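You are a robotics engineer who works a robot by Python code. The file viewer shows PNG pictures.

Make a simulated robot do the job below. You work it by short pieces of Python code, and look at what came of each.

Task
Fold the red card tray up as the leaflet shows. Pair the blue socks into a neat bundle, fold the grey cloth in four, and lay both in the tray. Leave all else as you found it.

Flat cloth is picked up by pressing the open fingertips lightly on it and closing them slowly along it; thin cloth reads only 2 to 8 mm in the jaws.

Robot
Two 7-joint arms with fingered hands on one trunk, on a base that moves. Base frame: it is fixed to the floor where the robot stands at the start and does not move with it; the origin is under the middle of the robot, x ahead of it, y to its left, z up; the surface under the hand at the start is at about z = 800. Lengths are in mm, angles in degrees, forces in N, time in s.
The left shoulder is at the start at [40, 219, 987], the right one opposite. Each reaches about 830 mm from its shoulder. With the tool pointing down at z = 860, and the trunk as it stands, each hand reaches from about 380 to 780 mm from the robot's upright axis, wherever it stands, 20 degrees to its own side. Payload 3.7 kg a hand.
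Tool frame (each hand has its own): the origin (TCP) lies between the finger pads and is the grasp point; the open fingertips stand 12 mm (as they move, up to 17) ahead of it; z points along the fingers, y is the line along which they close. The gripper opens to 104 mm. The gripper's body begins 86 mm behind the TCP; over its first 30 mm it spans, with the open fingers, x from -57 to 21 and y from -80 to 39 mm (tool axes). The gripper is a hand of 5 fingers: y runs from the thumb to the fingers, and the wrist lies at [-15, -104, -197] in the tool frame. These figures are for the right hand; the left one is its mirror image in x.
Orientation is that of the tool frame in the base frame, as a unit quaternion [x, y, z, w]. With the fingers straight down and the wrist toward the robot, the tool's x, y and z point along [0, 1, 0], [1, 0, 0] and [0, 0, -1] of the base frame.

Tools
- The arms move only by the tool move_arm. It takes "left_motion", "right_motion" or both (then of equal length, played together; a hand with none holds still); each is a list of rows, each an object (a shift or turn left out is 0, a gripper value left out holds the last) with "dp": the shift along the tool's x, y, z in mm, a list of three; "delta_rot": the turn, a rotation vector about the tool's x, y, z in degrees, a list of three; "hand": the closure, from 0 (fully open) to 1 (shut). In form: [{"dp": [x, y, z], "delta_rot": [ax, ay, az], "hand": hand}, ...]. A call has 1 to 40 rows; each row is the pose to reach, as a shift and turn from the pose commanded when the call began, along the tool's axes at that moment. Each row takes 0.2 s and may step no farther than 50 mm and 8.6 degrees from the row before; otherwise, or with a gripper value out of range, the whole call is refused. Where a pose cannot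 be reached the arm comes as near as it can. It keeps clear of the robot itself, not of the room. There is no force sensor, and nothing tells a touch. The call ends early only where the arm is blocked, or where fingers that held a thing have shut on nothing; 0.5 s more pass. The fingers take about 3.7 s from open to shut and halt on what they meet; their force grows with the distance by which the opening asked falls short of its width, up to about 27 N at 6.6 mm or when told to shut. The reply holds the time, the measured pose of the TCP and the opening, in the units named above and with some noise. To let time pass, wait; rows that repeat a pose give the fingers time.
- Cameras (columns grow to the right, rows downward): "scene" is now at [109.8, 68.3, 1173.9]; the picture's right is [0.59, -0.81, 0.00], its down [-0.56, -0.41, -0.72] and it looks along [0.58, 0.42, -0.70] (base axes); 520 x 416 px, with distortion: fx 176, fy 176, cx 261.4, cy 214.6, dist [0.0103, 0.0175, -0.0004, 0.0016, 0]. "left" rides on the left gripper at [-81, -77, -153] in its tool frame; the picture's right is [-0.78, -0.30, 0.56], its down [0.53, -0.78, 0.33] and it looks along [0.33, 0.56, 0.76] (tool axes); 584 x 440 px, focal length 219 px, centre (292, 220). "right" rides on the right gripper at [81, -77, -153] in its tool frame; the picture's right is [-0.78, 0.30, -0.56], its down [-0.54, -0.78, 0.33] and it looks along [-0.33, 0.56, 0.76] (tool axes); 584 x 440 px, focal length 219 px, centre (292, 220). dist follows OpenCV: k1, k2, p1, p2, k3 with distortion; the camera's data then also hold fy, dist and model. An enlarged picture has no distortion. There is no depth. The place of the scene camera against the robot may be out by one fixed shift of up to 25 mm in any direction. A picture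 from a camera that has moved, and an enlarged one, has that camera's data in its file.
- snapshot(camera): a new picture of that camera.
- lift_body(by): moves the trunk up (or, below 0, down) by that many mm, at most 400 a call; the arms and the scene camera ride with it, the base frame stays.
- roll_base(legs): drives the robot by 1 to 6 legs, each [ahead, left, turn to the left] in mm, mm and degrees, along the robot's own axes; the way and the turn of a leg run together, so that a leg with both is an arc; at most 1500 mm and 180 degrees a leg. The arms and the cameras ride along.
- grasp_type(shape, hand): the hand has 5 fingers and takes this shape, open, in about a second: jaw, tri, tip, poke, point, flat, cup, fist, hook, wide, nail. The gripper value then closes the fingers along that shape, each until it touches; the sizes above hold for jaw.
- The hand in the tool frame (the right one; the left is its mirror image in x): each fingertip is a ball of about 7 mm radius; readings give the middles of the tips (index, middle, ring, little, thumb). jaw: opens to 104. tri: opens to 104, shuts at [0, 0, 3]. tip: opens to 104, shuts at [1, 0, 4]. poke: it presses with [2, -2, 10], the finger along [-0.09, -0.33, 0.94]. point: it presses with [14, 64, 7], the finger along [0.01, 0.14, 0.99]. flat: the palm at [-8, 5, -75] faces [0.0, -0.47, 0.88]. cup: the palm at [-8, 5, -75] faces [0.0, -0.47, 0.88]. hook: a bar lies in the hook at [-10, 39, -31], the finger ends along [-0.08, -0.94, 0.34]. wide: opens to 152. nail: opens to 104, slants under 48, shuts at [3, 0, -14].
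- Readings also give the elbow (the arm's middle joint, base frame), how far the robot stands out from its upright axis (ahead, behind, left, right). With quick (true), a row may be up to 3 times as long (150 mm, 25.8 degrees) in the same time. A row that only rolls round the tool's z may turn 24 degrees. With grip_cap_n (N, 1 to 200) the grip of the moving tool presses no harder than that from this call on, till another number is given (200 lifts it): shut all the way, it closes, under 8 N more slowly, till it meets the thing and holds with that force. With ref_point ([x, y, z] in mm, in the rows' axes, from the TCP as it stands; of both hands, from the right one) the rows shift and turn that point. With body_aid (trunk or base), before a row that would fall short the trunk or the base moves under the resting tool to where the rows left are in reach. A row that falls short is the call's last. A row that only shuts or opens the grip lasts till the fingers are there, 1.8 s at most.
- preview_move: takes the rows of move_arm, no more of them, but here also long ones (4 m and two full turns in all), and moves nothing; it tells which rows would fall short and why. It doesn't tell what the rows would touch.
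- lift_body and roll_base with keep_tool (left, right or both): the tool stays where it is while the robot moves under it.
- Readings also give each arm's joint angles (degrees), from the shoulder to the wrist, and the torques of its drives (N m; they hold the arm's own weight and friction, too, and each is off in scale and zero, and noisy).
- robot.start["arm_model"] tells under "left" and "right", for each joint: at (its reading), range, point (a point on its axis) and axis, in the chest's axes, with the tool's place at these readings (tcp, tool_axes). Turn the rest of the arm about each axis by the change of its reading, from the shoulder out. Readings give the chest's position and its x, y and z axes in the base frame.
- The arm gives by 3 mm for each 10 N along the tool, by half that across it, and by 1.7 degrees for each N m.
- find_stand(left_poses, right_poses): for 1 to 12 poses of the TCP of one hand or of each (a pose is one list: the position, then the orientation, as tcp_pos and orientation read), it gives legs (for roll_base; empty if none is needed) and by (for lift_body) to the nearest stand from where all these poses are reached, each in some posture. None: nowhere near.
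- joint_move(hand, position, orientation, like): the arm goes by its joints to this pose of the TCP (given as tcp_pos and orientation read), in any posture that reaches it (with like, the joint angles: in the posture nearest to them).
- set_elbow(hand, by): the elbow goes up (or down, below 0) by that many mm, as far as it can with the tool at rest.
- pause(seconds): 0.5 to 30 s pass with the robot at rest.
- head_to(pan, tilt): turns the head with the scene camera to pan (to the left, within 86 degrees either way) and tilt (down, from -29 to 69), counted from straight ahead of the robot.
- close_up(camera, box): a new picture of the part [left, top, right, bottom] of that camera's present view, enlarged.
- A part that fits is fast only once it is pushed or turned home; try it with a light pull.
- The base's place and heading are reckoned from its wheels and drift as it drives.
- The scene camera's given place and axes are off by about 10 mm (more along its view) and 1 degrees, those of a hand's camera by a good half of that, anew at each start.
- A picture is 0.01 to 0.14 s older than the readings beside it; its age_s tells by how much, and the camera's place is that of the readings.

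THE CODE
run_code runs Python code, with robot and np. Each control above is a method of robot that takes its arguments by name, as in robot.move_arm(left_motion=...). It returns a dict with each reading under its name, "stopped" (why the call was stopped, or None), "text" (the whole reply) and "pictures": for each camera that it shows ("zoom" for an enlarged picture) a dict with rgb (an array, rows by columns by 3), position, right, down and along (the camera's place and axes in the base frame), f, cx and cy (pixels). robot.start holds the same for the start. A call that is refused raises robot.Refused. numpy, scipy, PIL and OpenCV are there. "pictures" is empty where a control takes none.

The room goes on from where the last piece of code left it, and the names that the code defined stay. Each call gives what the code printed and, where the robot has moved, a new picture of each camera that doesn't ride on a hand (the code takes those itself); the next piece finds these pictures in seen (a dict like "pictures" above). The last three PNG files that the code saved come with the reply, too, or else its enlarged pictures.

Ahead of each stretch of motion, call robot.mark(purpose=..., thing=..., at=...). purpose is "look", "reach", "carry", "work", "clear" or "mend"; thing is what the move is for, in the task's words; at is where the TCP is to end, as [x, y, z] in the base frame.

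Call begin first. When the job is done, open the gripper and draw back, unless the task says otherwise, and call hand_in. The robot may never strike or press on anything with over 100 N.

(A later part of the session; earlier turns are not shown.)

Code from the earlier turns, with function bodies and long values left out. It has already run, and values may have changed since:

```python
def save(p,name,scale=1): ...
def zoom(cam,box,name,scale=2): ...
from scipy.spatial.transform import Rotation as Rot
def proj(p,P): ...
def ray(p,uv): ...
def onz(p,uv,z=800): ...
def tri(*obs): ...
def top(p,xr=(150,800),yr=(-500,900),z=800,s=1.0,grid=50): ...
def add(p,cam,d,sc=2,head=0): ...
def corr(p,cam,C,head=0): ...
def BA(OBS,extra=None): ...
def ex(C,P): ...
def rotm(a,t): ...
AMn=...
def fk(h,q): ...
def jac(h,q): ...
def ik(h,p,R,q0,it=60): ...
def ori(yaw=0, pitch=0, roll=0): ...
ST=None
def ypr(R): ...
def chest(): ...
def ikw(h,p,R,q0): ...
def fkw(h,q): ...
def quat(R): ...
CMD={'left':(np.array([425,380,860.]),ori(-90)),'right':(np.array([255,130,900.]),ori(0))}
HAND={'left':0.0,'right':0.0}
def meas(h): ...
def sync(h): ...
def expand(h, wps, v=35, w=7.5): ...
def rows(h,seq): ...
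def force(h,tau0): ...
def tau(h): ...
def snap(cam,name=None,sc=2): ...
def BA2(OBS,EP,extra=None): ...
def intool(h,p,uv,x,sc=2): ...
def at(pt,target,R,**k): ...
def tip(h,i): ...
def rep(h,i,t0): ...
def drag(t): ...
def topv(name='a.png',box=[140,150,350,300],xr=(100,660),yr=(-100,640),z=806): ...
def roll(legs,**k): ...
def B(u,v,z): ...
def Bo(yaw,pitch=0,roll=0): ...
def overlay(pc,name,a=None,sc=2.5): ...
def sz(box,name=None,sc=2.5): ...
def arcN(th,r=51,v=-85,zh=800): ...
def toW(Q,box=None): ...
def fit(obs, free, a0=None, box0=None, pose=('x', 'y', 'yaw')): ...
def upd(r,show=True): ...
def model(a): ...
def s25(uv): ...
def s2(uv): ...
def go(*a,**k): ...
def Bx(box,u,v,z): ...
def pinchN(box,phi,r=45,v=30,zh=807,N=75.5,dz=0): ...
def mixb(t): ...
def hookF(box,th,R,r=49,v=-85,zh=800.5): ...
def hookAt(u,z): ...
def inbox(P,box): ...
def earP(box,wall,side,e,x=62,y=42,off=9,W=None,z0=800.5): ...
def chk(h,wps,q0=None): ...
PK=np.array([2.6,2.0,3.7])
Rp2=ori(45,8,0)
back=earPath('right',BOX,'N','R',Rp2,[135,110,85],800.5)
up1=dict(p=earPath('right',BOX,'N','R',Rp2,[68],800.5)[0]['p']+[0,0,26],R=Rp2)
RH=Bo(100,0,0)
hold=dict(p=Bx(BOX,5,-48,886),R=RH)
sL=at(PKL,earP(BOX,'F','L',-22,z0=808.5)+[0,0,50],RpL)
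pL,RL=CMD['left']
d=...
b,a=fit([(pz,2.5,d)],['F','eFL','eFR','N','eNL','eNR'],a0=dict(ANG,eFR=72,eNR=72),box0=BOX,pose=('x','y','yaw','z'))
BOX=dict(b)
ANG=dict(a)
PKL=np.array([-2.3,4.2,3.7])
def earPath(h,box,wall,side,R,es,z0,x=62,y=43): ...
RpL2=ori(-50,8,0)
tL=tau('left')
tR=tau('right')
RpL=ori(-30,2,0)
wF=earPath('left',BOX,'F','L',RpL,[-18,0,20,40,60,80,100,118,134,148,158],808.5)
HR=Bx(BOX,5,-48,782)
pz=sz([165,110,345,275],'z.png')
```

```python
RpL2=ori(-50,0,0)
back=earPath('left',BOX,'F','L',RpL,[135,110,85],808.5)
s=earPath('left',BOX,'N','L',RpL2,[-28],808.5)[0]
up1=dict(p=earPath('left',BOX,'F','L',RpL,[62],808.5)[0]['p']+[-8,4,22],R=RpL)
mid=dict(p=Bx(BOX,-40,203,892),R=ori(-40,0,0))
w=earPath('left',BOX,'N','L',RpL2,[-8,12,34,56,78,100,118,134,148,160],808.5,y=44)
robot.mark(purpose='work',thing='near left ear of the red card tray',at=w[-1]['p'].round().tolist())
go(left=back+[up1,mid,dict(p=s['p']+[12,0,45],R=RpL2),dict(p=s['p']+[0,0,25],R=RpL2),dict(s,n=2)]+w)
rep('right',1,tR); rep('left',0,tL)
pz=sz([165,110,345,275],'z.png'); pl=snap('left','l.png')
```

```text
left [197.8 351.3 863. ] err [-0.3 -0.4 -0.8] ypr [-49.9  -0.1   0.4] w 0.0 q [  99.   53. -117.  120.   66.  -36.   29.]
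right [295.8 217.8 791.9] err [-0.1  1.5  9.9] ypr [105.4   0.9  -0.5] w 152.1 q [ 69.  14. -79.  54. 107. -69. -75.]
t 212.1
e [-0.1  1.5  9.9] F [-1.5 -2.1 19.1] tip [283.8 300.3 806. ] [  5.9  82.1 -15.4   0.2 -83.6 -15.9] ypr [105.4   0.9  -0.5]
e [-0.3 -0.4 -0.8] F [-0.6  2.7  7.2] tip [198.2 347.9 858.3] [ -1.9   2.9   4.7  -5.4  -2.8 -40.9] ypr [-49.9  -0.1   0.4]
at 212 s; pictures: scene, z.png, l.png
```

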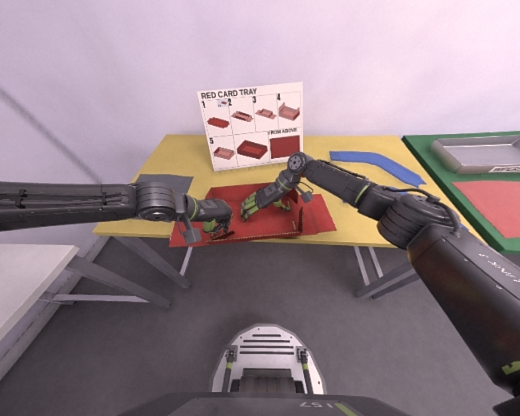

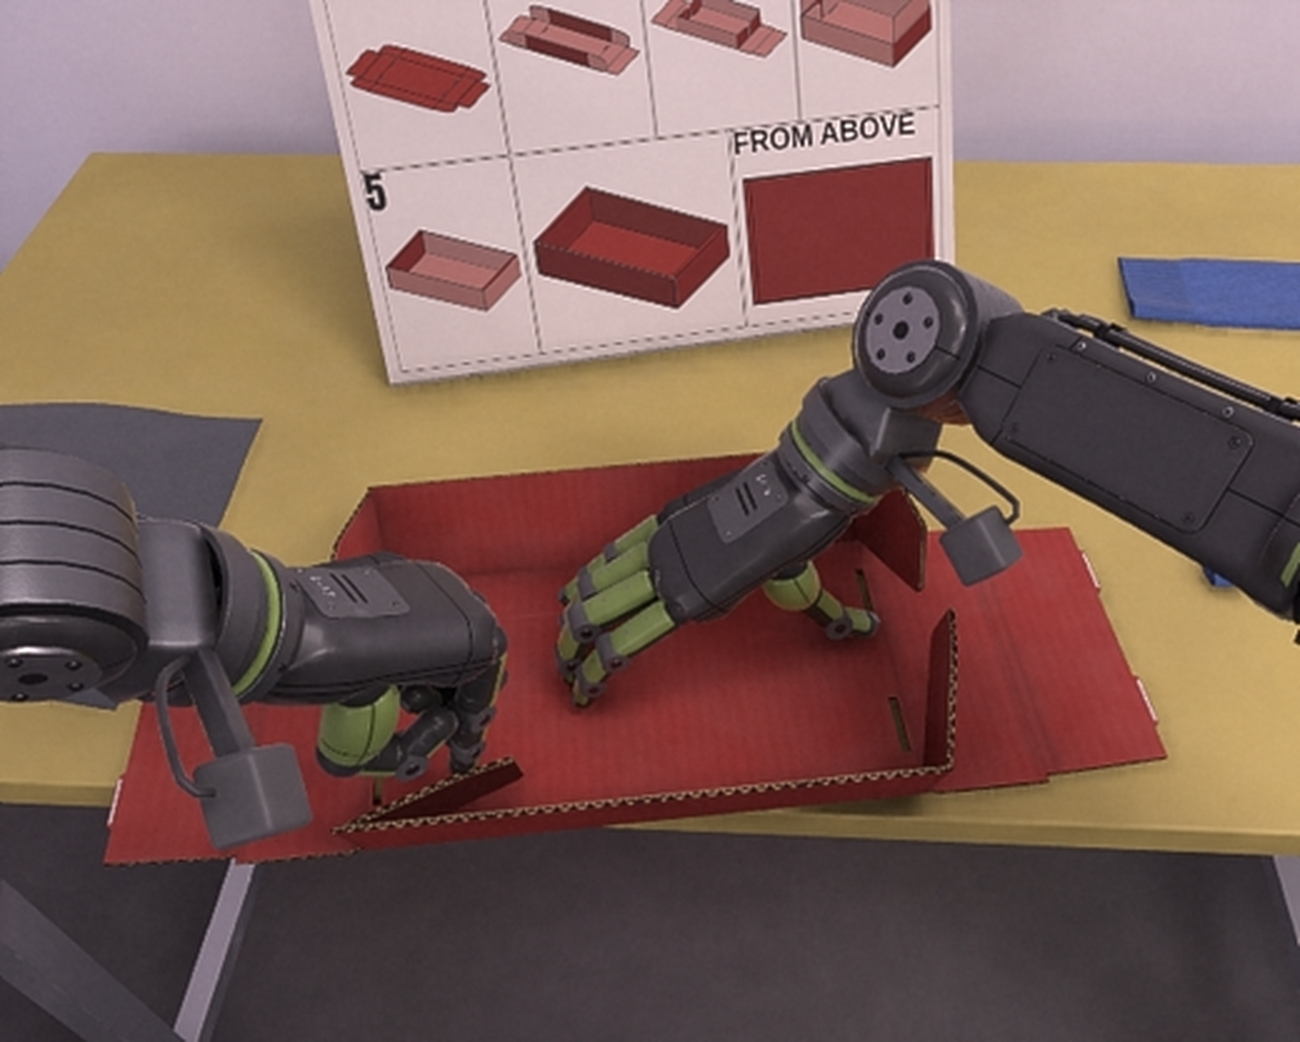

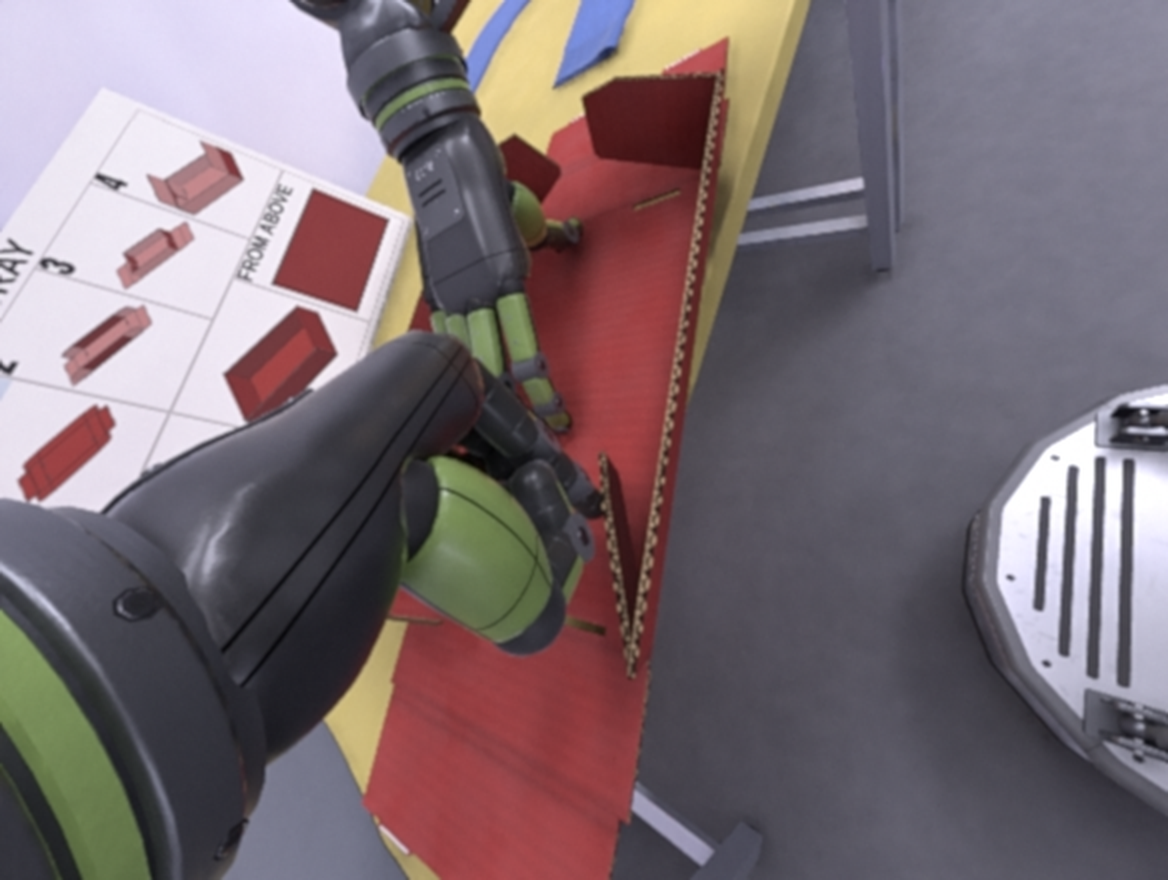

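```python
THL=np.array([-1.5,-29,-14.4])
Rn=Bo(-80,35,0)
def flapP(box,sv,c1,be,r3,off,u,z0,split=0.5):
    # point beside the outer face of the inner wall; c1 end wall angle, be total bend of the two top creases
    a=np.radians(c1); b=a+np.radians(be*split); c=a+np.radians(be)
    v=148.5+63.5*np.cos(a)+7*np.cos(b)+r3*np.cos(c)+off*np.sin(c); h=63.5*np.sin(a)+7*np.sin(b)+r3*np.sin(c)-off*np.cos(c)
    return Bx(box,u,sv*v,z0+h)
wps=[at(THL,Bx(BOX,-72,296,880),Rn),at(THL,Bx(BOX,-72,296,795),Rn),at(THL,Bx(BOX,-72,264,795),Rn)]+[at(THL,flapP(BOX,1,c,b,45,9,-70,807),Rn) for c,b in((30,0),(60,0),(90,0),(90,60))]
chk('left',wps)
r=go(left=wps,preview=True)
def edge_in(P): return (P[0]-(186+0.062*P[1]))
print([edge_in(Bx(BOX,u,v,0)).round(1) for u,v in((-86,280),(-72,264),(-72,296))])
# check the table edge near the corner
pe=sz([165,205,235,265],'a.png')
```

```text
[198. 522. 885.] [ 17.  67. -23.  87. 141. -68. -88.] [np.float64(0.0), np.float64(23.4), array([  96.5,  505.5, -119.3])]
   [198. 522. 800.] [ 10.  44.  -2.  76. 116. -83. -88.] [np.float64(0.0), np.float64(32.2), array([ 100.3,  438. , -219. ])]
   [201. 490. 800.] [ 10.  40.  -0.  81. 111. -81. -84.] [np.float64(0.0), np.float64(33.8), array([ 100.3,  421.3, -234.6])]
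   [204. 479. 862.] [ 11.  43.   1.  90. 112. -80. -74.] [np.float64(0.0), np.float64(35.0), array([ 104.9,  433.8, -221.8])]
   [208. 440. 907.] [ 15.  43.  -1.  99. 110. -76. -63.] [np.float64(0.0), np.float64(38.9), array([ 118.7,  433.9, -217.2])]
   [213. 384. 927.] [ 20.  41.  -8. 105. 104. -70. -54.] [np.float64(0.0), np.float64(39.2), array([ 139.7,  421.9, -220.2])]
   [217. 337. 912.] [ 21.  37. -14. 106.  99. -66. -52.] [np.float64(0.0), np.float64(38.1), array([ 150.9,  402.9, -231.3])]
every row is in reach
left fingertips at the last pose, as now bent (base frame): [[216.0, 331.0, 909.0], [217.0, 367.0, 947.0], [231.0, 378.0, 952.0], [241.0, 387.0, 957.0], [204.0, 359.0, 943.0]]
[np.float64(-43.3), np.float64(-27.0), np.float64(-31.9)]
at 212 s; pictures: scene, a.png
```

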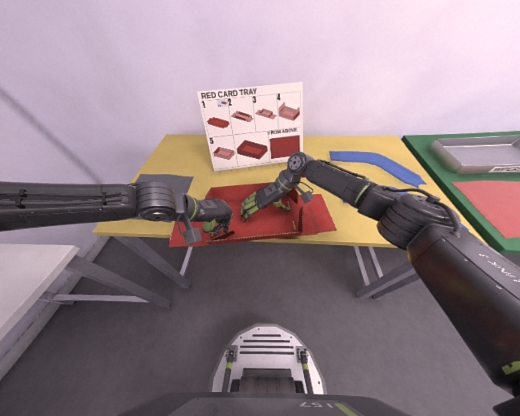

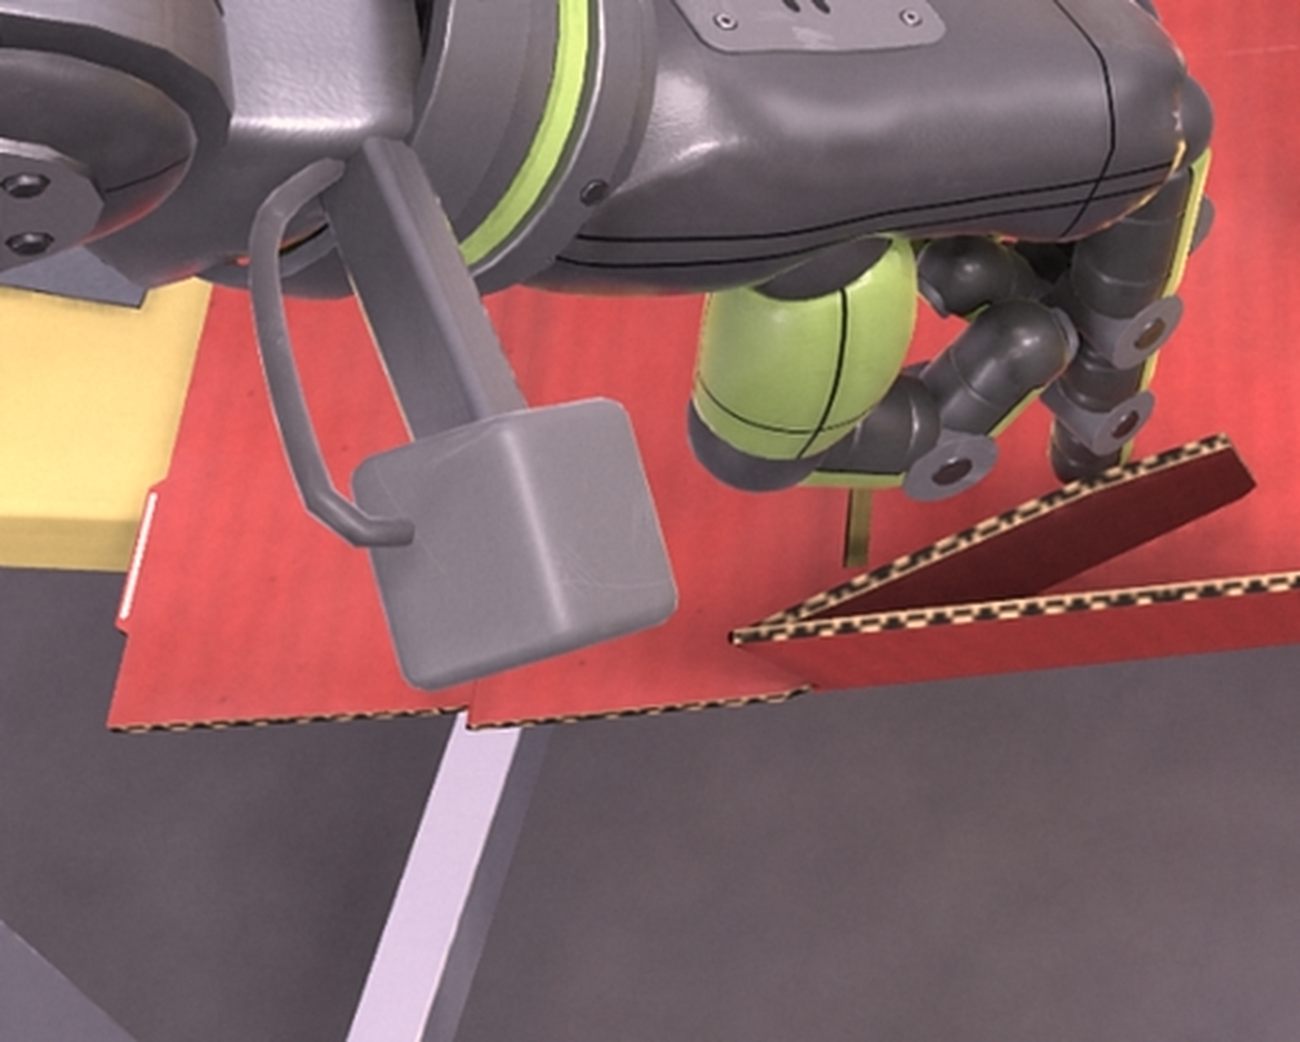

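```python
def simpath(h,wps,q0=None,every=3):
    q=np.array(ST[h+'_joint angles']) if q0 is None else np.array(q0,float); c,A=chest(); seq=expand(h,wps)
    for k,(p,R,g) in enumerate(seq):
        p=A.T@(p-c); R=A.T@R
        for i in range(15):
            pp,RR,pts,axs=fk(h,q); e=np.r_[(p-pp)/200,Rot.from_matrix(R@RR.T).as_rotvec()]
            J=np.vstack([np.cross(axs,pp-pts).T/200,axs.T]); q=q+np.degrees(J.T@np.linalg.solve(J@J.T+1e-4*np.eye(6),e))
        if k%every==0 or k==len(seq)-1: print(k,np.round(seq[k][0]),np.round(q),'elbow',np.round(A@pts[3]+c),'err',np.linalg.norm(e).round(3))
    return q
back=earPath('left',BOX,'N','L',RpL2,[135,110,85],808.5)
up1=dict(p=earPath('left',BOX,'N','L',RpL2,[68],808.5)[0]['p']+[0,0,26],R=RpL2)
q=simpath('left',back+[up1]+wps)
```

```text
0 [216. 371. 870.] [ 101.   55. -119.  116.   76.  -34.   18.] elbow [   8.  690. 1170.] err 0.0
3 [213. 440. 898.] [ 107.   66. -119.  115.   93.  -38.   -4.] elbow [ -47.  725. 1172.] err 0.0
6 [206. 481. 891.] [  92.   78. -109.  106.  138.  -36.  -66.] elbow [-104.  749. 1136.] err 0.0
9 [198. 522. 885.] [  76.   77. -102.   87.  172.  -59. -110.] elbow [-102.  747. 1115.] err 0.0
12 [198. 522. 800.] [  65.   69. -104.   76.  179.  -61. -124.] elbow [ -71.  732. 1081.] err 0.0
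15 [204. 479. 862.] [  75.   73. -104.   90.  174.  -52. -113.] elbow [ -82.  740. 1106.] err 0.0
18 [210. 412. 917.] [  83.   72. -104.  102.  168.  -40. -100.] elbow [ -71.  737. 1120.] err 0.0
21 [217. 337. 912.] [  82.   63. -104.  106.  168.  -28.  -97.] elbow [ -28.  715. 1113.] err 0.0
at 212 s; pictures: none, as the robot has not moved
```

```python
Rs=Bo(-72,12,0)
st=dict(p=Bx(BOX,-66,272,872),R=Rs)
robot.mark(purpose='reach',thing='left end flap of the red card tray',at=wps[2]['p'].round().tolist())
go(left=back+[up1,dict(p=Bx(BOX,-55,225,890),R=Bo(-65,7,0)),st])
r=upd(robot.set_elbow(hand='left',by=-140),False); print(r['left_elbow'],np.round(r['left_joint angles']))
upd(robot.grasp_type(shape='nail',hand='left'),False); HAND['left']=0; sync('left')
print(ST['left_fingertips'])
q=simpath('left',wps[1:])
pz=sz([165,110,345,275],'z.png'); pl=snap('left','l.png')
```

```text
left [196.1 528.3 872.2] err [-0.4 -0.4  0.2] ypr [-66.6  11.9   0.2] w 0.0 q [  89.   80. -107.  102.  134.  -44.  -71.]
right [295.6 218.3 791.7] err [-0.3  2.   9.7] ypr [105.4   1.2  -0.5] w 152.1 q [ 69.  14. -79.  54. 107. -69. -76.]
t 214.6
[-131.0, 723.9, 998.1] [ 14.  62. -10. 102. 103. -70. -54.]
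[[-0.2, 54.7, 3.2], [8.8, -4.0, -46.8], [25.2, -7.3, -54.9], [37.3, -9.4, -62.5], [-0.4, -57.2, 2.5]]
0 [197. 526. 854.] [ 11.  59.  -8.  97. 108. -70. -64.] elbow [-137.  715.  982.] err 0.0
3 [198. 522. 800.] [ 11.  47.  -6.  77. 120. -80. -90.] elbow [-129.  676.  930.] err 0.0
6 [204. 479. 862.] [ 12.  50.  -6.  90. 119. -74. -77.] elbow [-126.  684.  940.] err 0.0
9 [210. 412. 917.] [ 19.  49. -12. 102. 114. -66. -61.] elbow [-102.  680.  944.] err 0.0
12 [217. 337. 912.] [ 24.  42. -21. 106. 104. -59. -53.] elbow [-75. 652. 928.] err 0.0
at 218 s; pictures: scene, z.png, l.png
```

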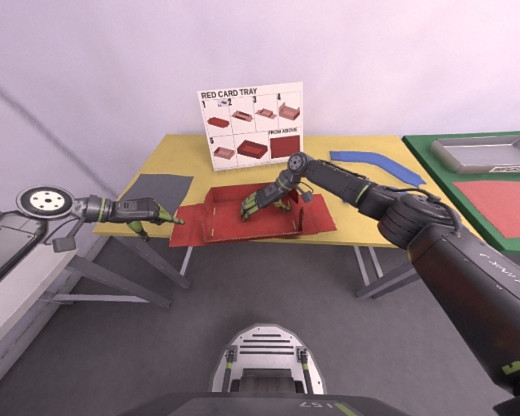

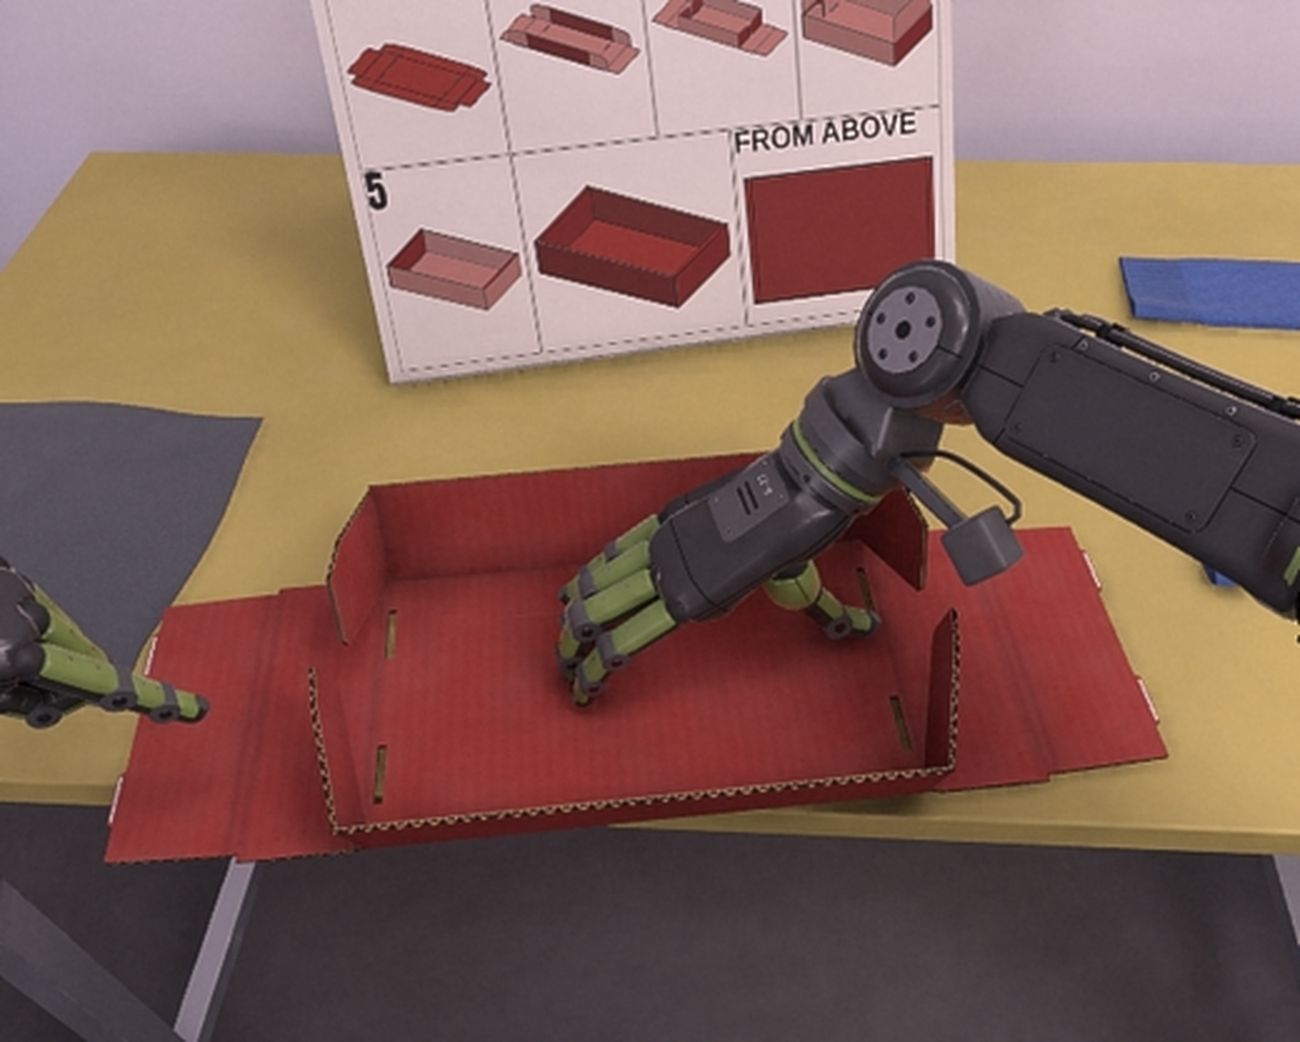

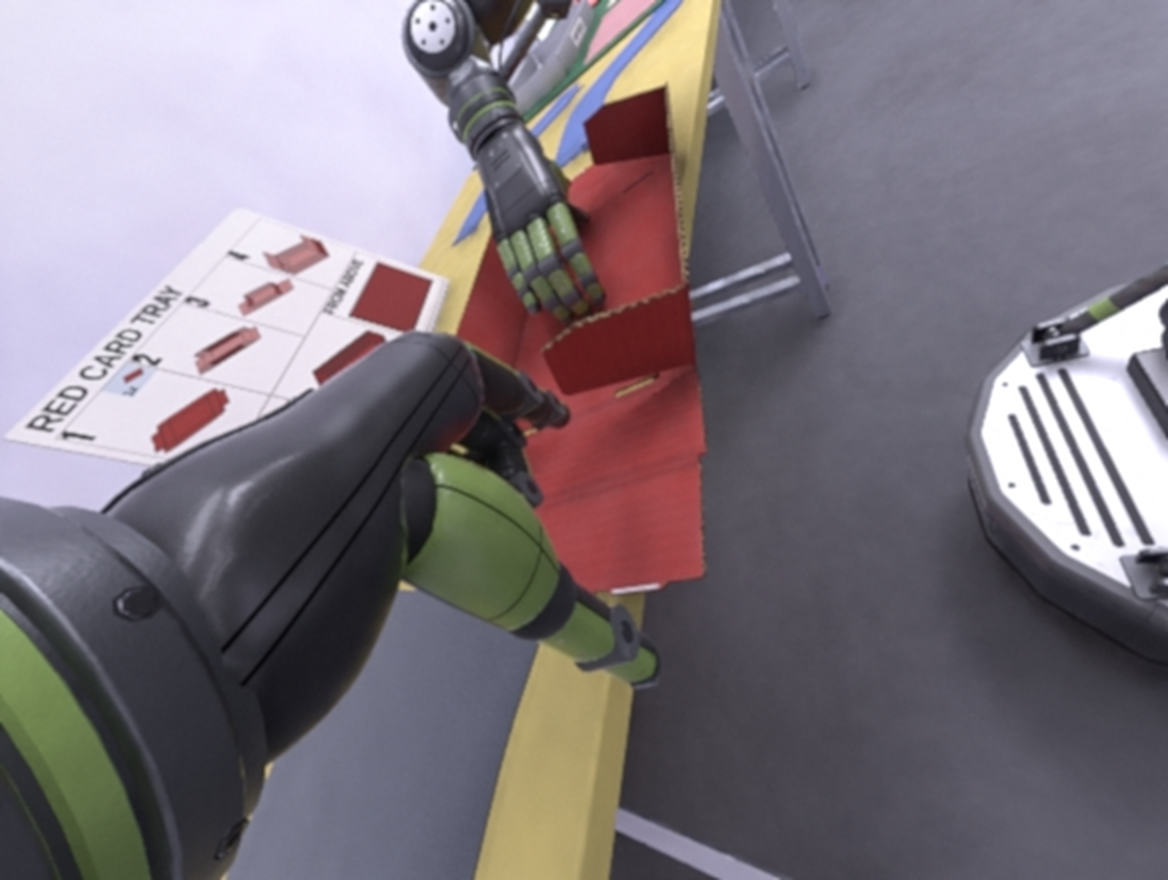

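```python
tL=tau('left')
robot.mark(purpose='reach',thing='left end flap of the red card tray',at=wps[1]['p'].round().tolist())
go(left=[dict(at(THL,Bx(BOX,-72,300,835),Rn),g=0.36,n=6),dict(at(THL,Bx(BOX,-72,296,797),Rn),g=0.6,n=5)])
rep('left',4,tL); print(ST['left_fingertips'])
for i in range(5): print(inbox(tip('left',i),BOX).round(1))
pz=sz([130,170,240,265],'z.png'); pl=snap('left','l.png')
```

```text
left [197.9 520.8 801.5] err [-0.3 -0.7 -0.3] ypr [-74.6  35.2  -0.5] w 53.1 q [ 10.  47.  -5.  77. 119. -80. -88.]
right [295.7 218.1 791.8] err [-0.2  1.8  9.8] ypr [105.4   1.2  -0.5] w 151.8 q [ 69.  14. -79.  54. 107. -69. -76.]
t 221.2
e [-0.3 -0.7 -0.3] F [ 1.5  3.  -0.9] tip [189.  550.5 791.7] [ -1.4  29.4 -11.8  -0.8 -31.   -9.8] ypr [-74.6  35.2  -0.5]
[[-1.4, 29.4, -11.8], [8.8, -4.0, -46.8], [25.2, -7.3, -54.9], [36.2, -7.9, -62.2], [-0.8, -31.0, -9.8]]
[-63.5 246.9 828.1]
[-61.5 295.4 837.4]
[-46.6 305.5 842. ]
[-36.5 312.  847.5]
[-71.5 294.4 791.7]
at 221 s; pictures: scene, z.png, l.png
```

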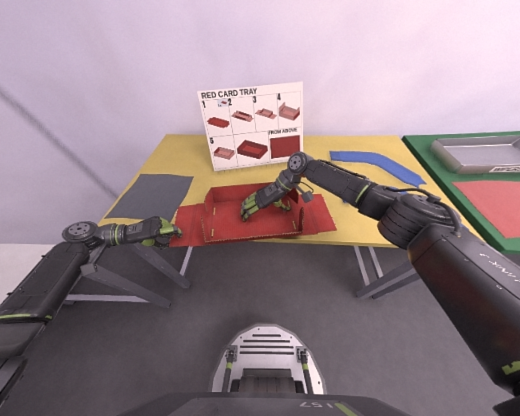

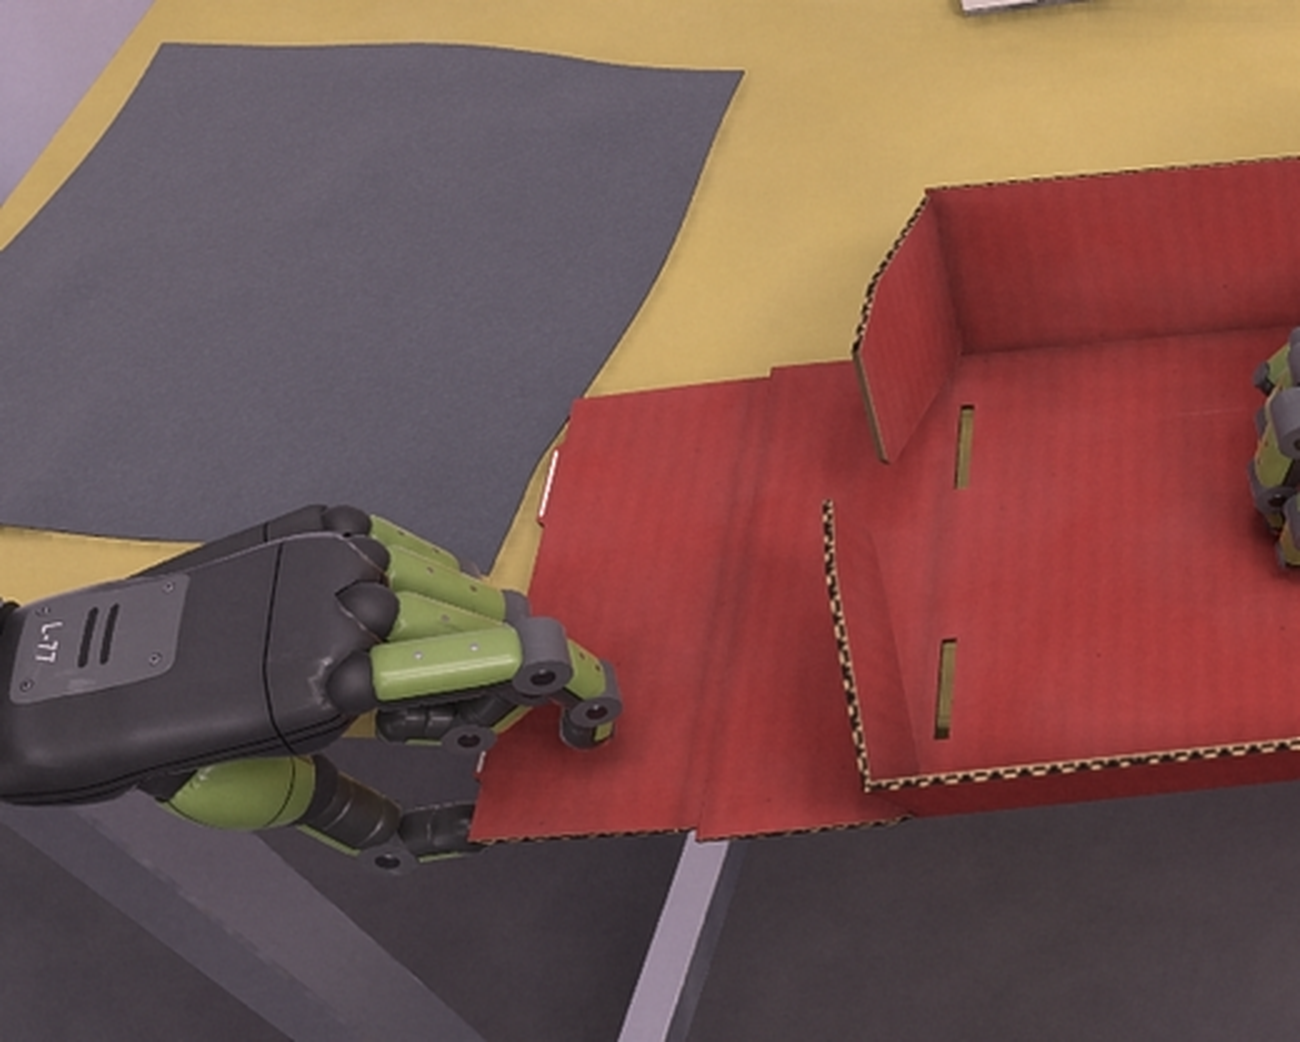

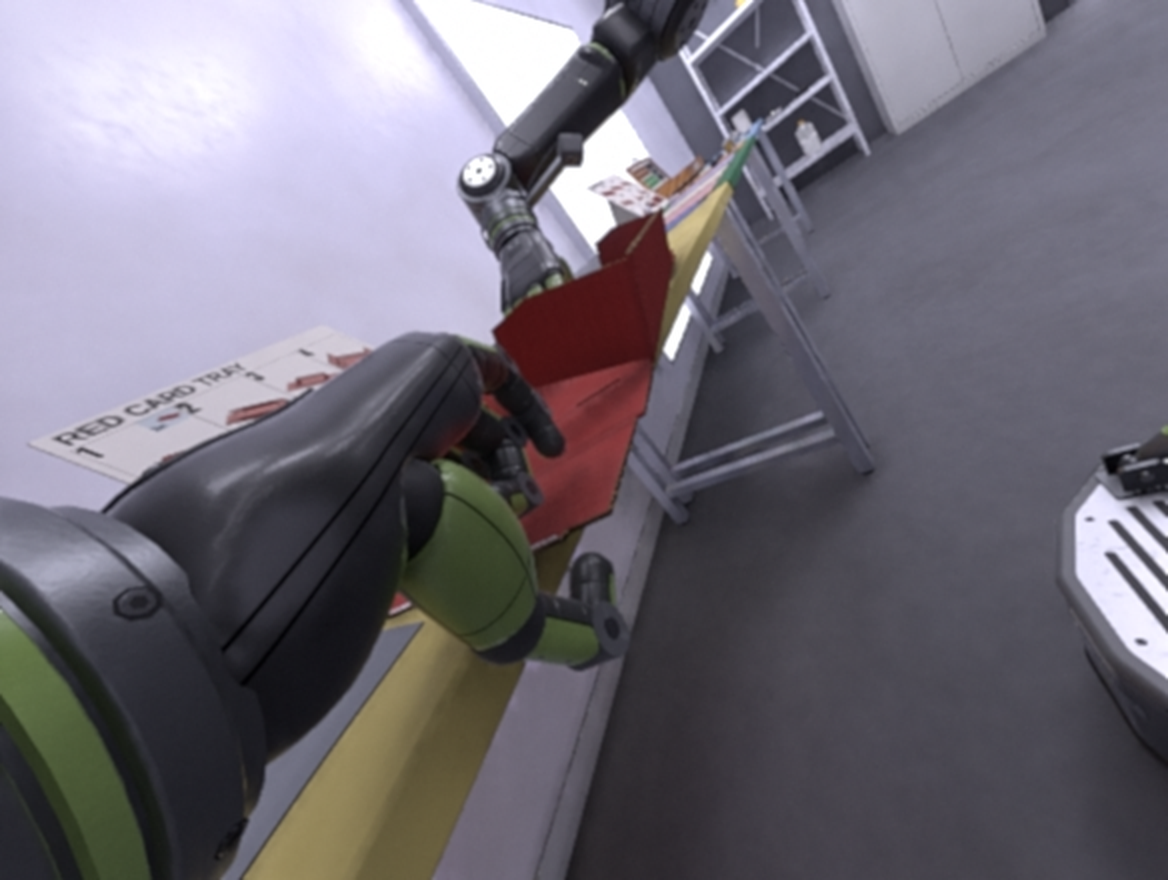

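```python
w=[dict(at(THL,Bx(BOX,-71,280,795),Rn),n=2),dict(at(THL,Bx(BOX,-70,265,796),Rn),n=1)]+[at(THL,flapP(BOX,1,c,0,45,9,-69,807),Rn) for c in(8,20,32,44,56,68,80,92)]
robot.mark(purpose='work',thing='left end wall of the red card tray',at=w[-1]['p'].round().tolist())
go(left=w)
rep('left',4,tL); print(ST['left_fingertips'])
for i in range(5): print(inbox(tip('left',i),BOX).round(1))
pz=sz([165,135,295,255],'z.png'); pl=snap('left','l.png'); pr=snap('right','r.png')
```

```text
left [214.5 379.7 928.6] err [ 0.6 -0.1  1. ] ypr [-74.9  35.2  -0.2] w 42.3 q [ 22.  46. -14. 105. 109. -64. -55.]
right [296.  218.1 791.9] err [0.1 1.8 9.9] ypr [105.3   1.   -0.5] w 152.1 q [ 69.  14. -79.  55. 107. -69. -75.]
t 224.0
e [ 0.6 -0.1  1. ] F [-2.2  8.5  0.4] tip [205.  410.4 922.7] [ -1.   27.4 -14.5  -1.2 -29.6 -13.7] ypr [-74.9  35.2  -0.2]
[[-1.0, 27.4, -14.5], [8.8, -4.0, -46.8], [25.2, -7.3, -54.9], [37.1, -8.1, -61.6], [-1.2, -29.6, -13.7]]
[-59.9 108.  956.2]
[-57.8 153.3 964.5]
[-42.9 163.4 969.2]
[-31.9 169.9 974.1]
[-68.1 153.4 922.7]
at 224 s; pictures: scene, z.png, l.png, r.png
```

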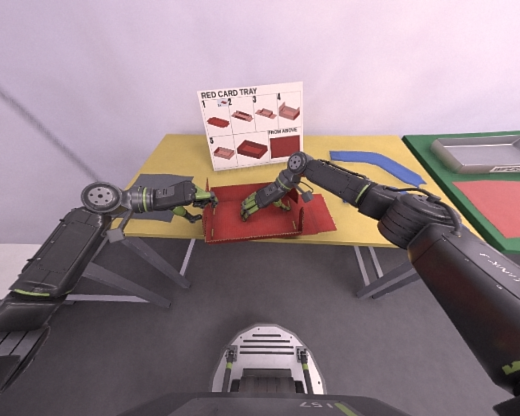

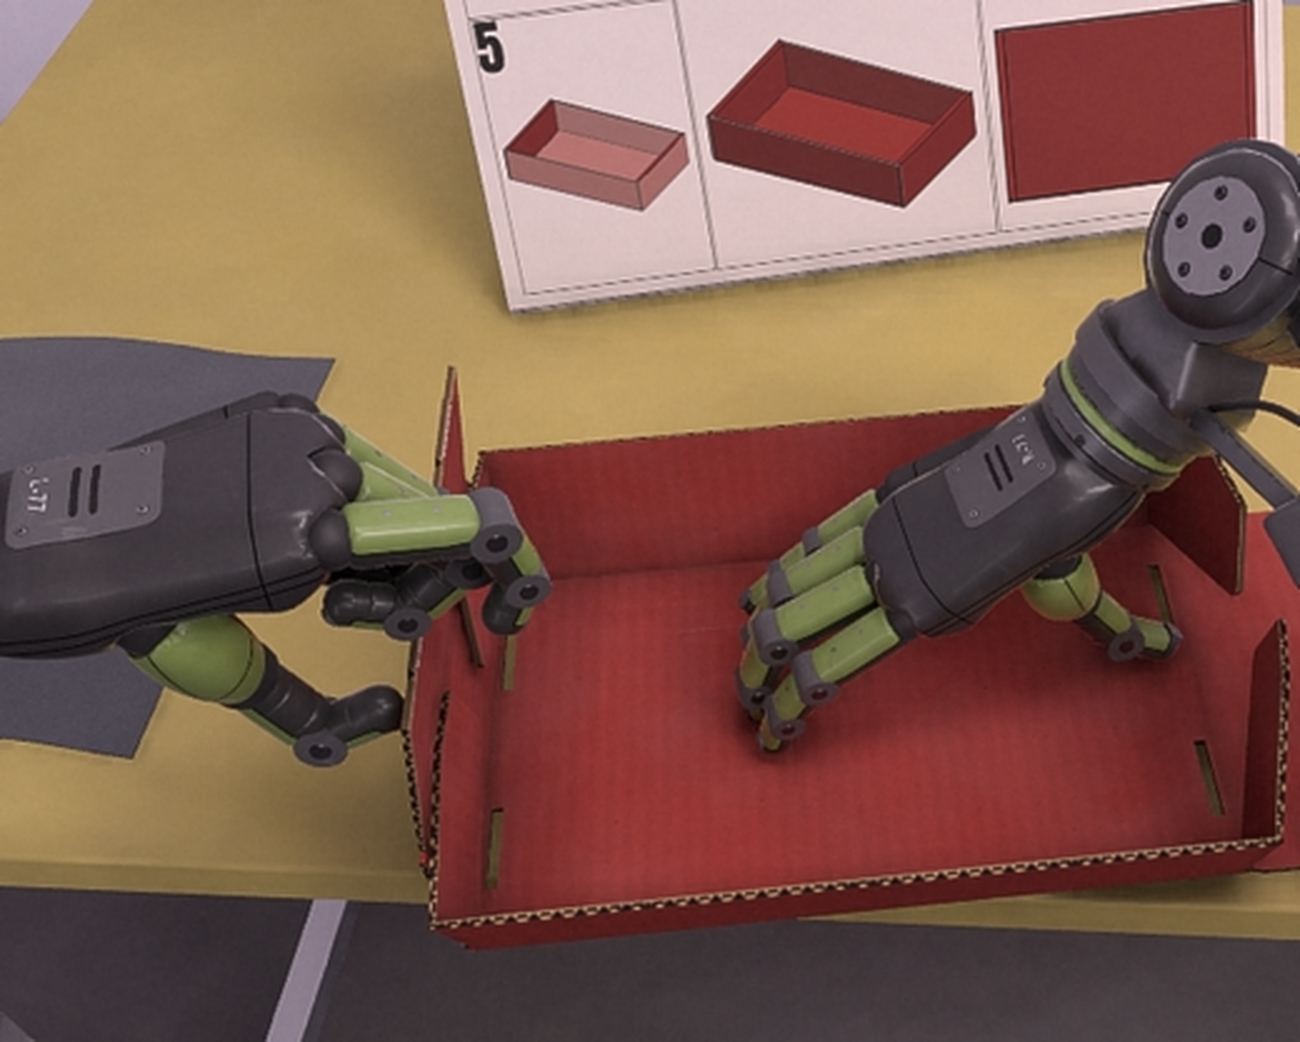

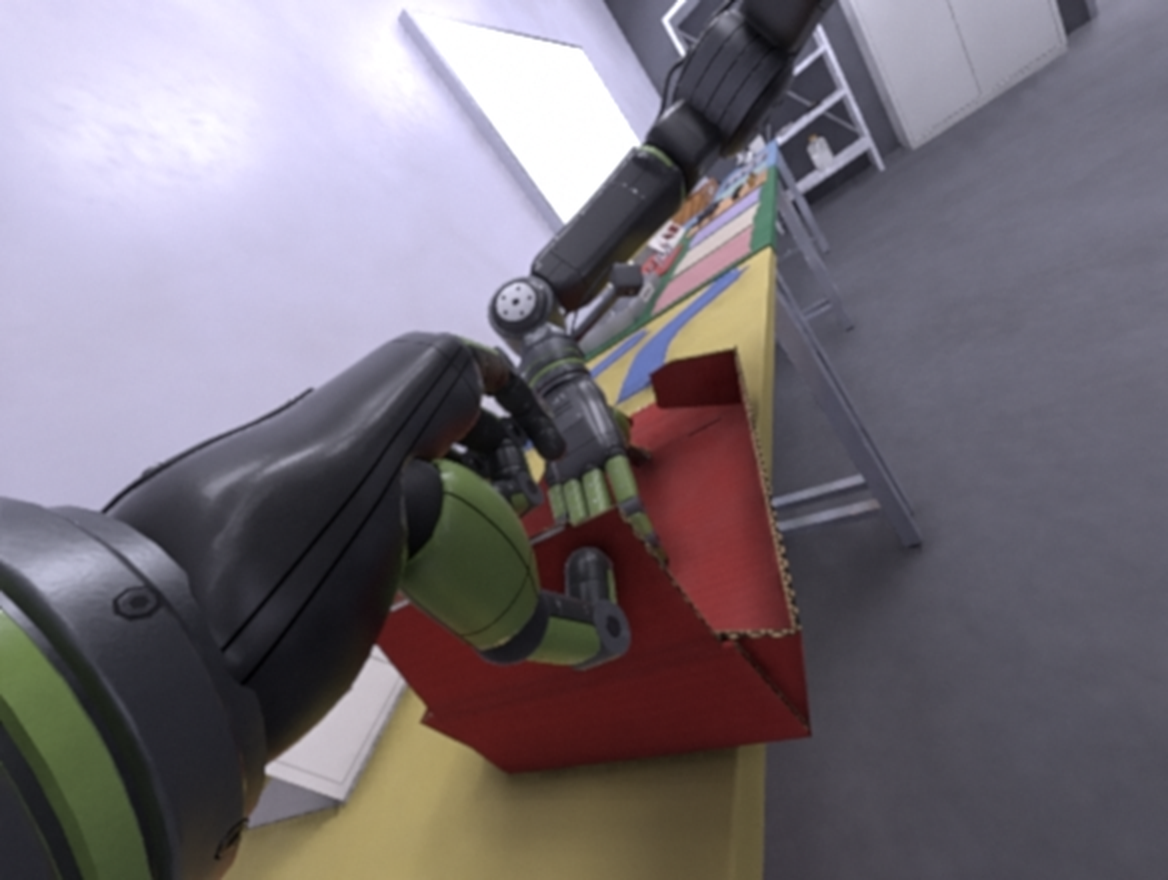

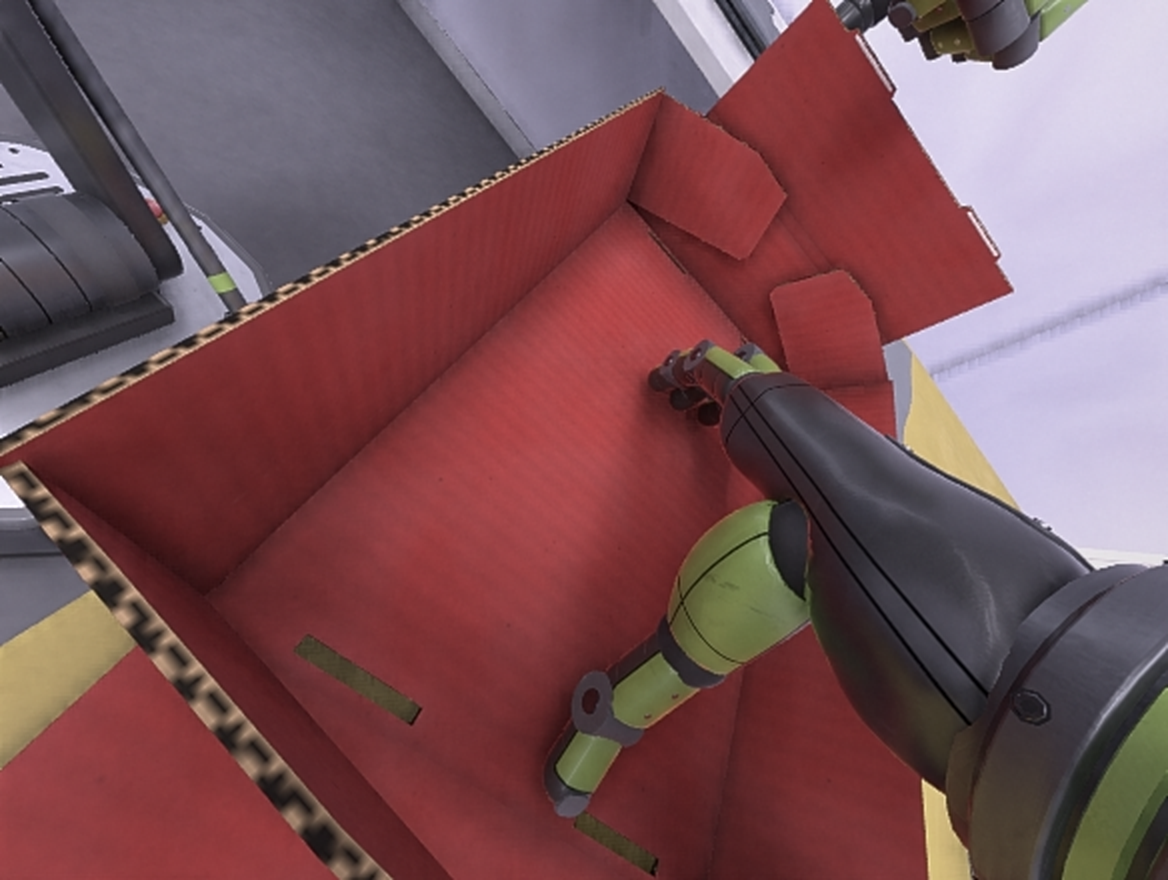

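```python
w=[at(THL,flapP(BOX,1,92,b,45,9,-69,807),Bo(-80,p,0)) for b,p in((14,32),(28,28),(42,24),(56,20))]
robot.mark(purpose='work',thing='left inner wall of the red card tray',at=w[-1]['p'].round().tolist())
go(left=w)
rep('left',4,tL)
for i in range(5): print(inbox(tip('left',i),BOX).round(1))
pz=sz([165,135,295,255],'z.png'); pl=snap('left','l.png'); zoom('right',[260,0,540,210],'r.png',2)
```

```text
left [217.6 336.2 905. ] err [-0.3  0.4  0.6] ypr [-75.   20.   -0.4] w 42.0 q [ 34.  43. -29. 108.  90. -67. -38.]
right [295.8 218.2 791.7] err [-0.1  1.9  9.7] ypr [105.3   1.1  -0.5] w 152.1 q [ 69.  14. -79.  55. 107. -69. -75.]
t 225.3
e [-0.3  0.4  0.6] F [-3.7 11.   2.8] tip [208.1 367.3 907.7] [ -1.   27.4 -14.5  -1.2 -29.6 -13.7] ypr [-75.   20.   -0.4]
[-59.5  57.8 928. ]
[-56.6  99.5 947.5]
[-41.4 108.  953.9]
[-30.1 113.1 959.8]
[-68.9 110.3 907.7]
at 225 s; pictures: scene, z.png, l.png, r.png
```

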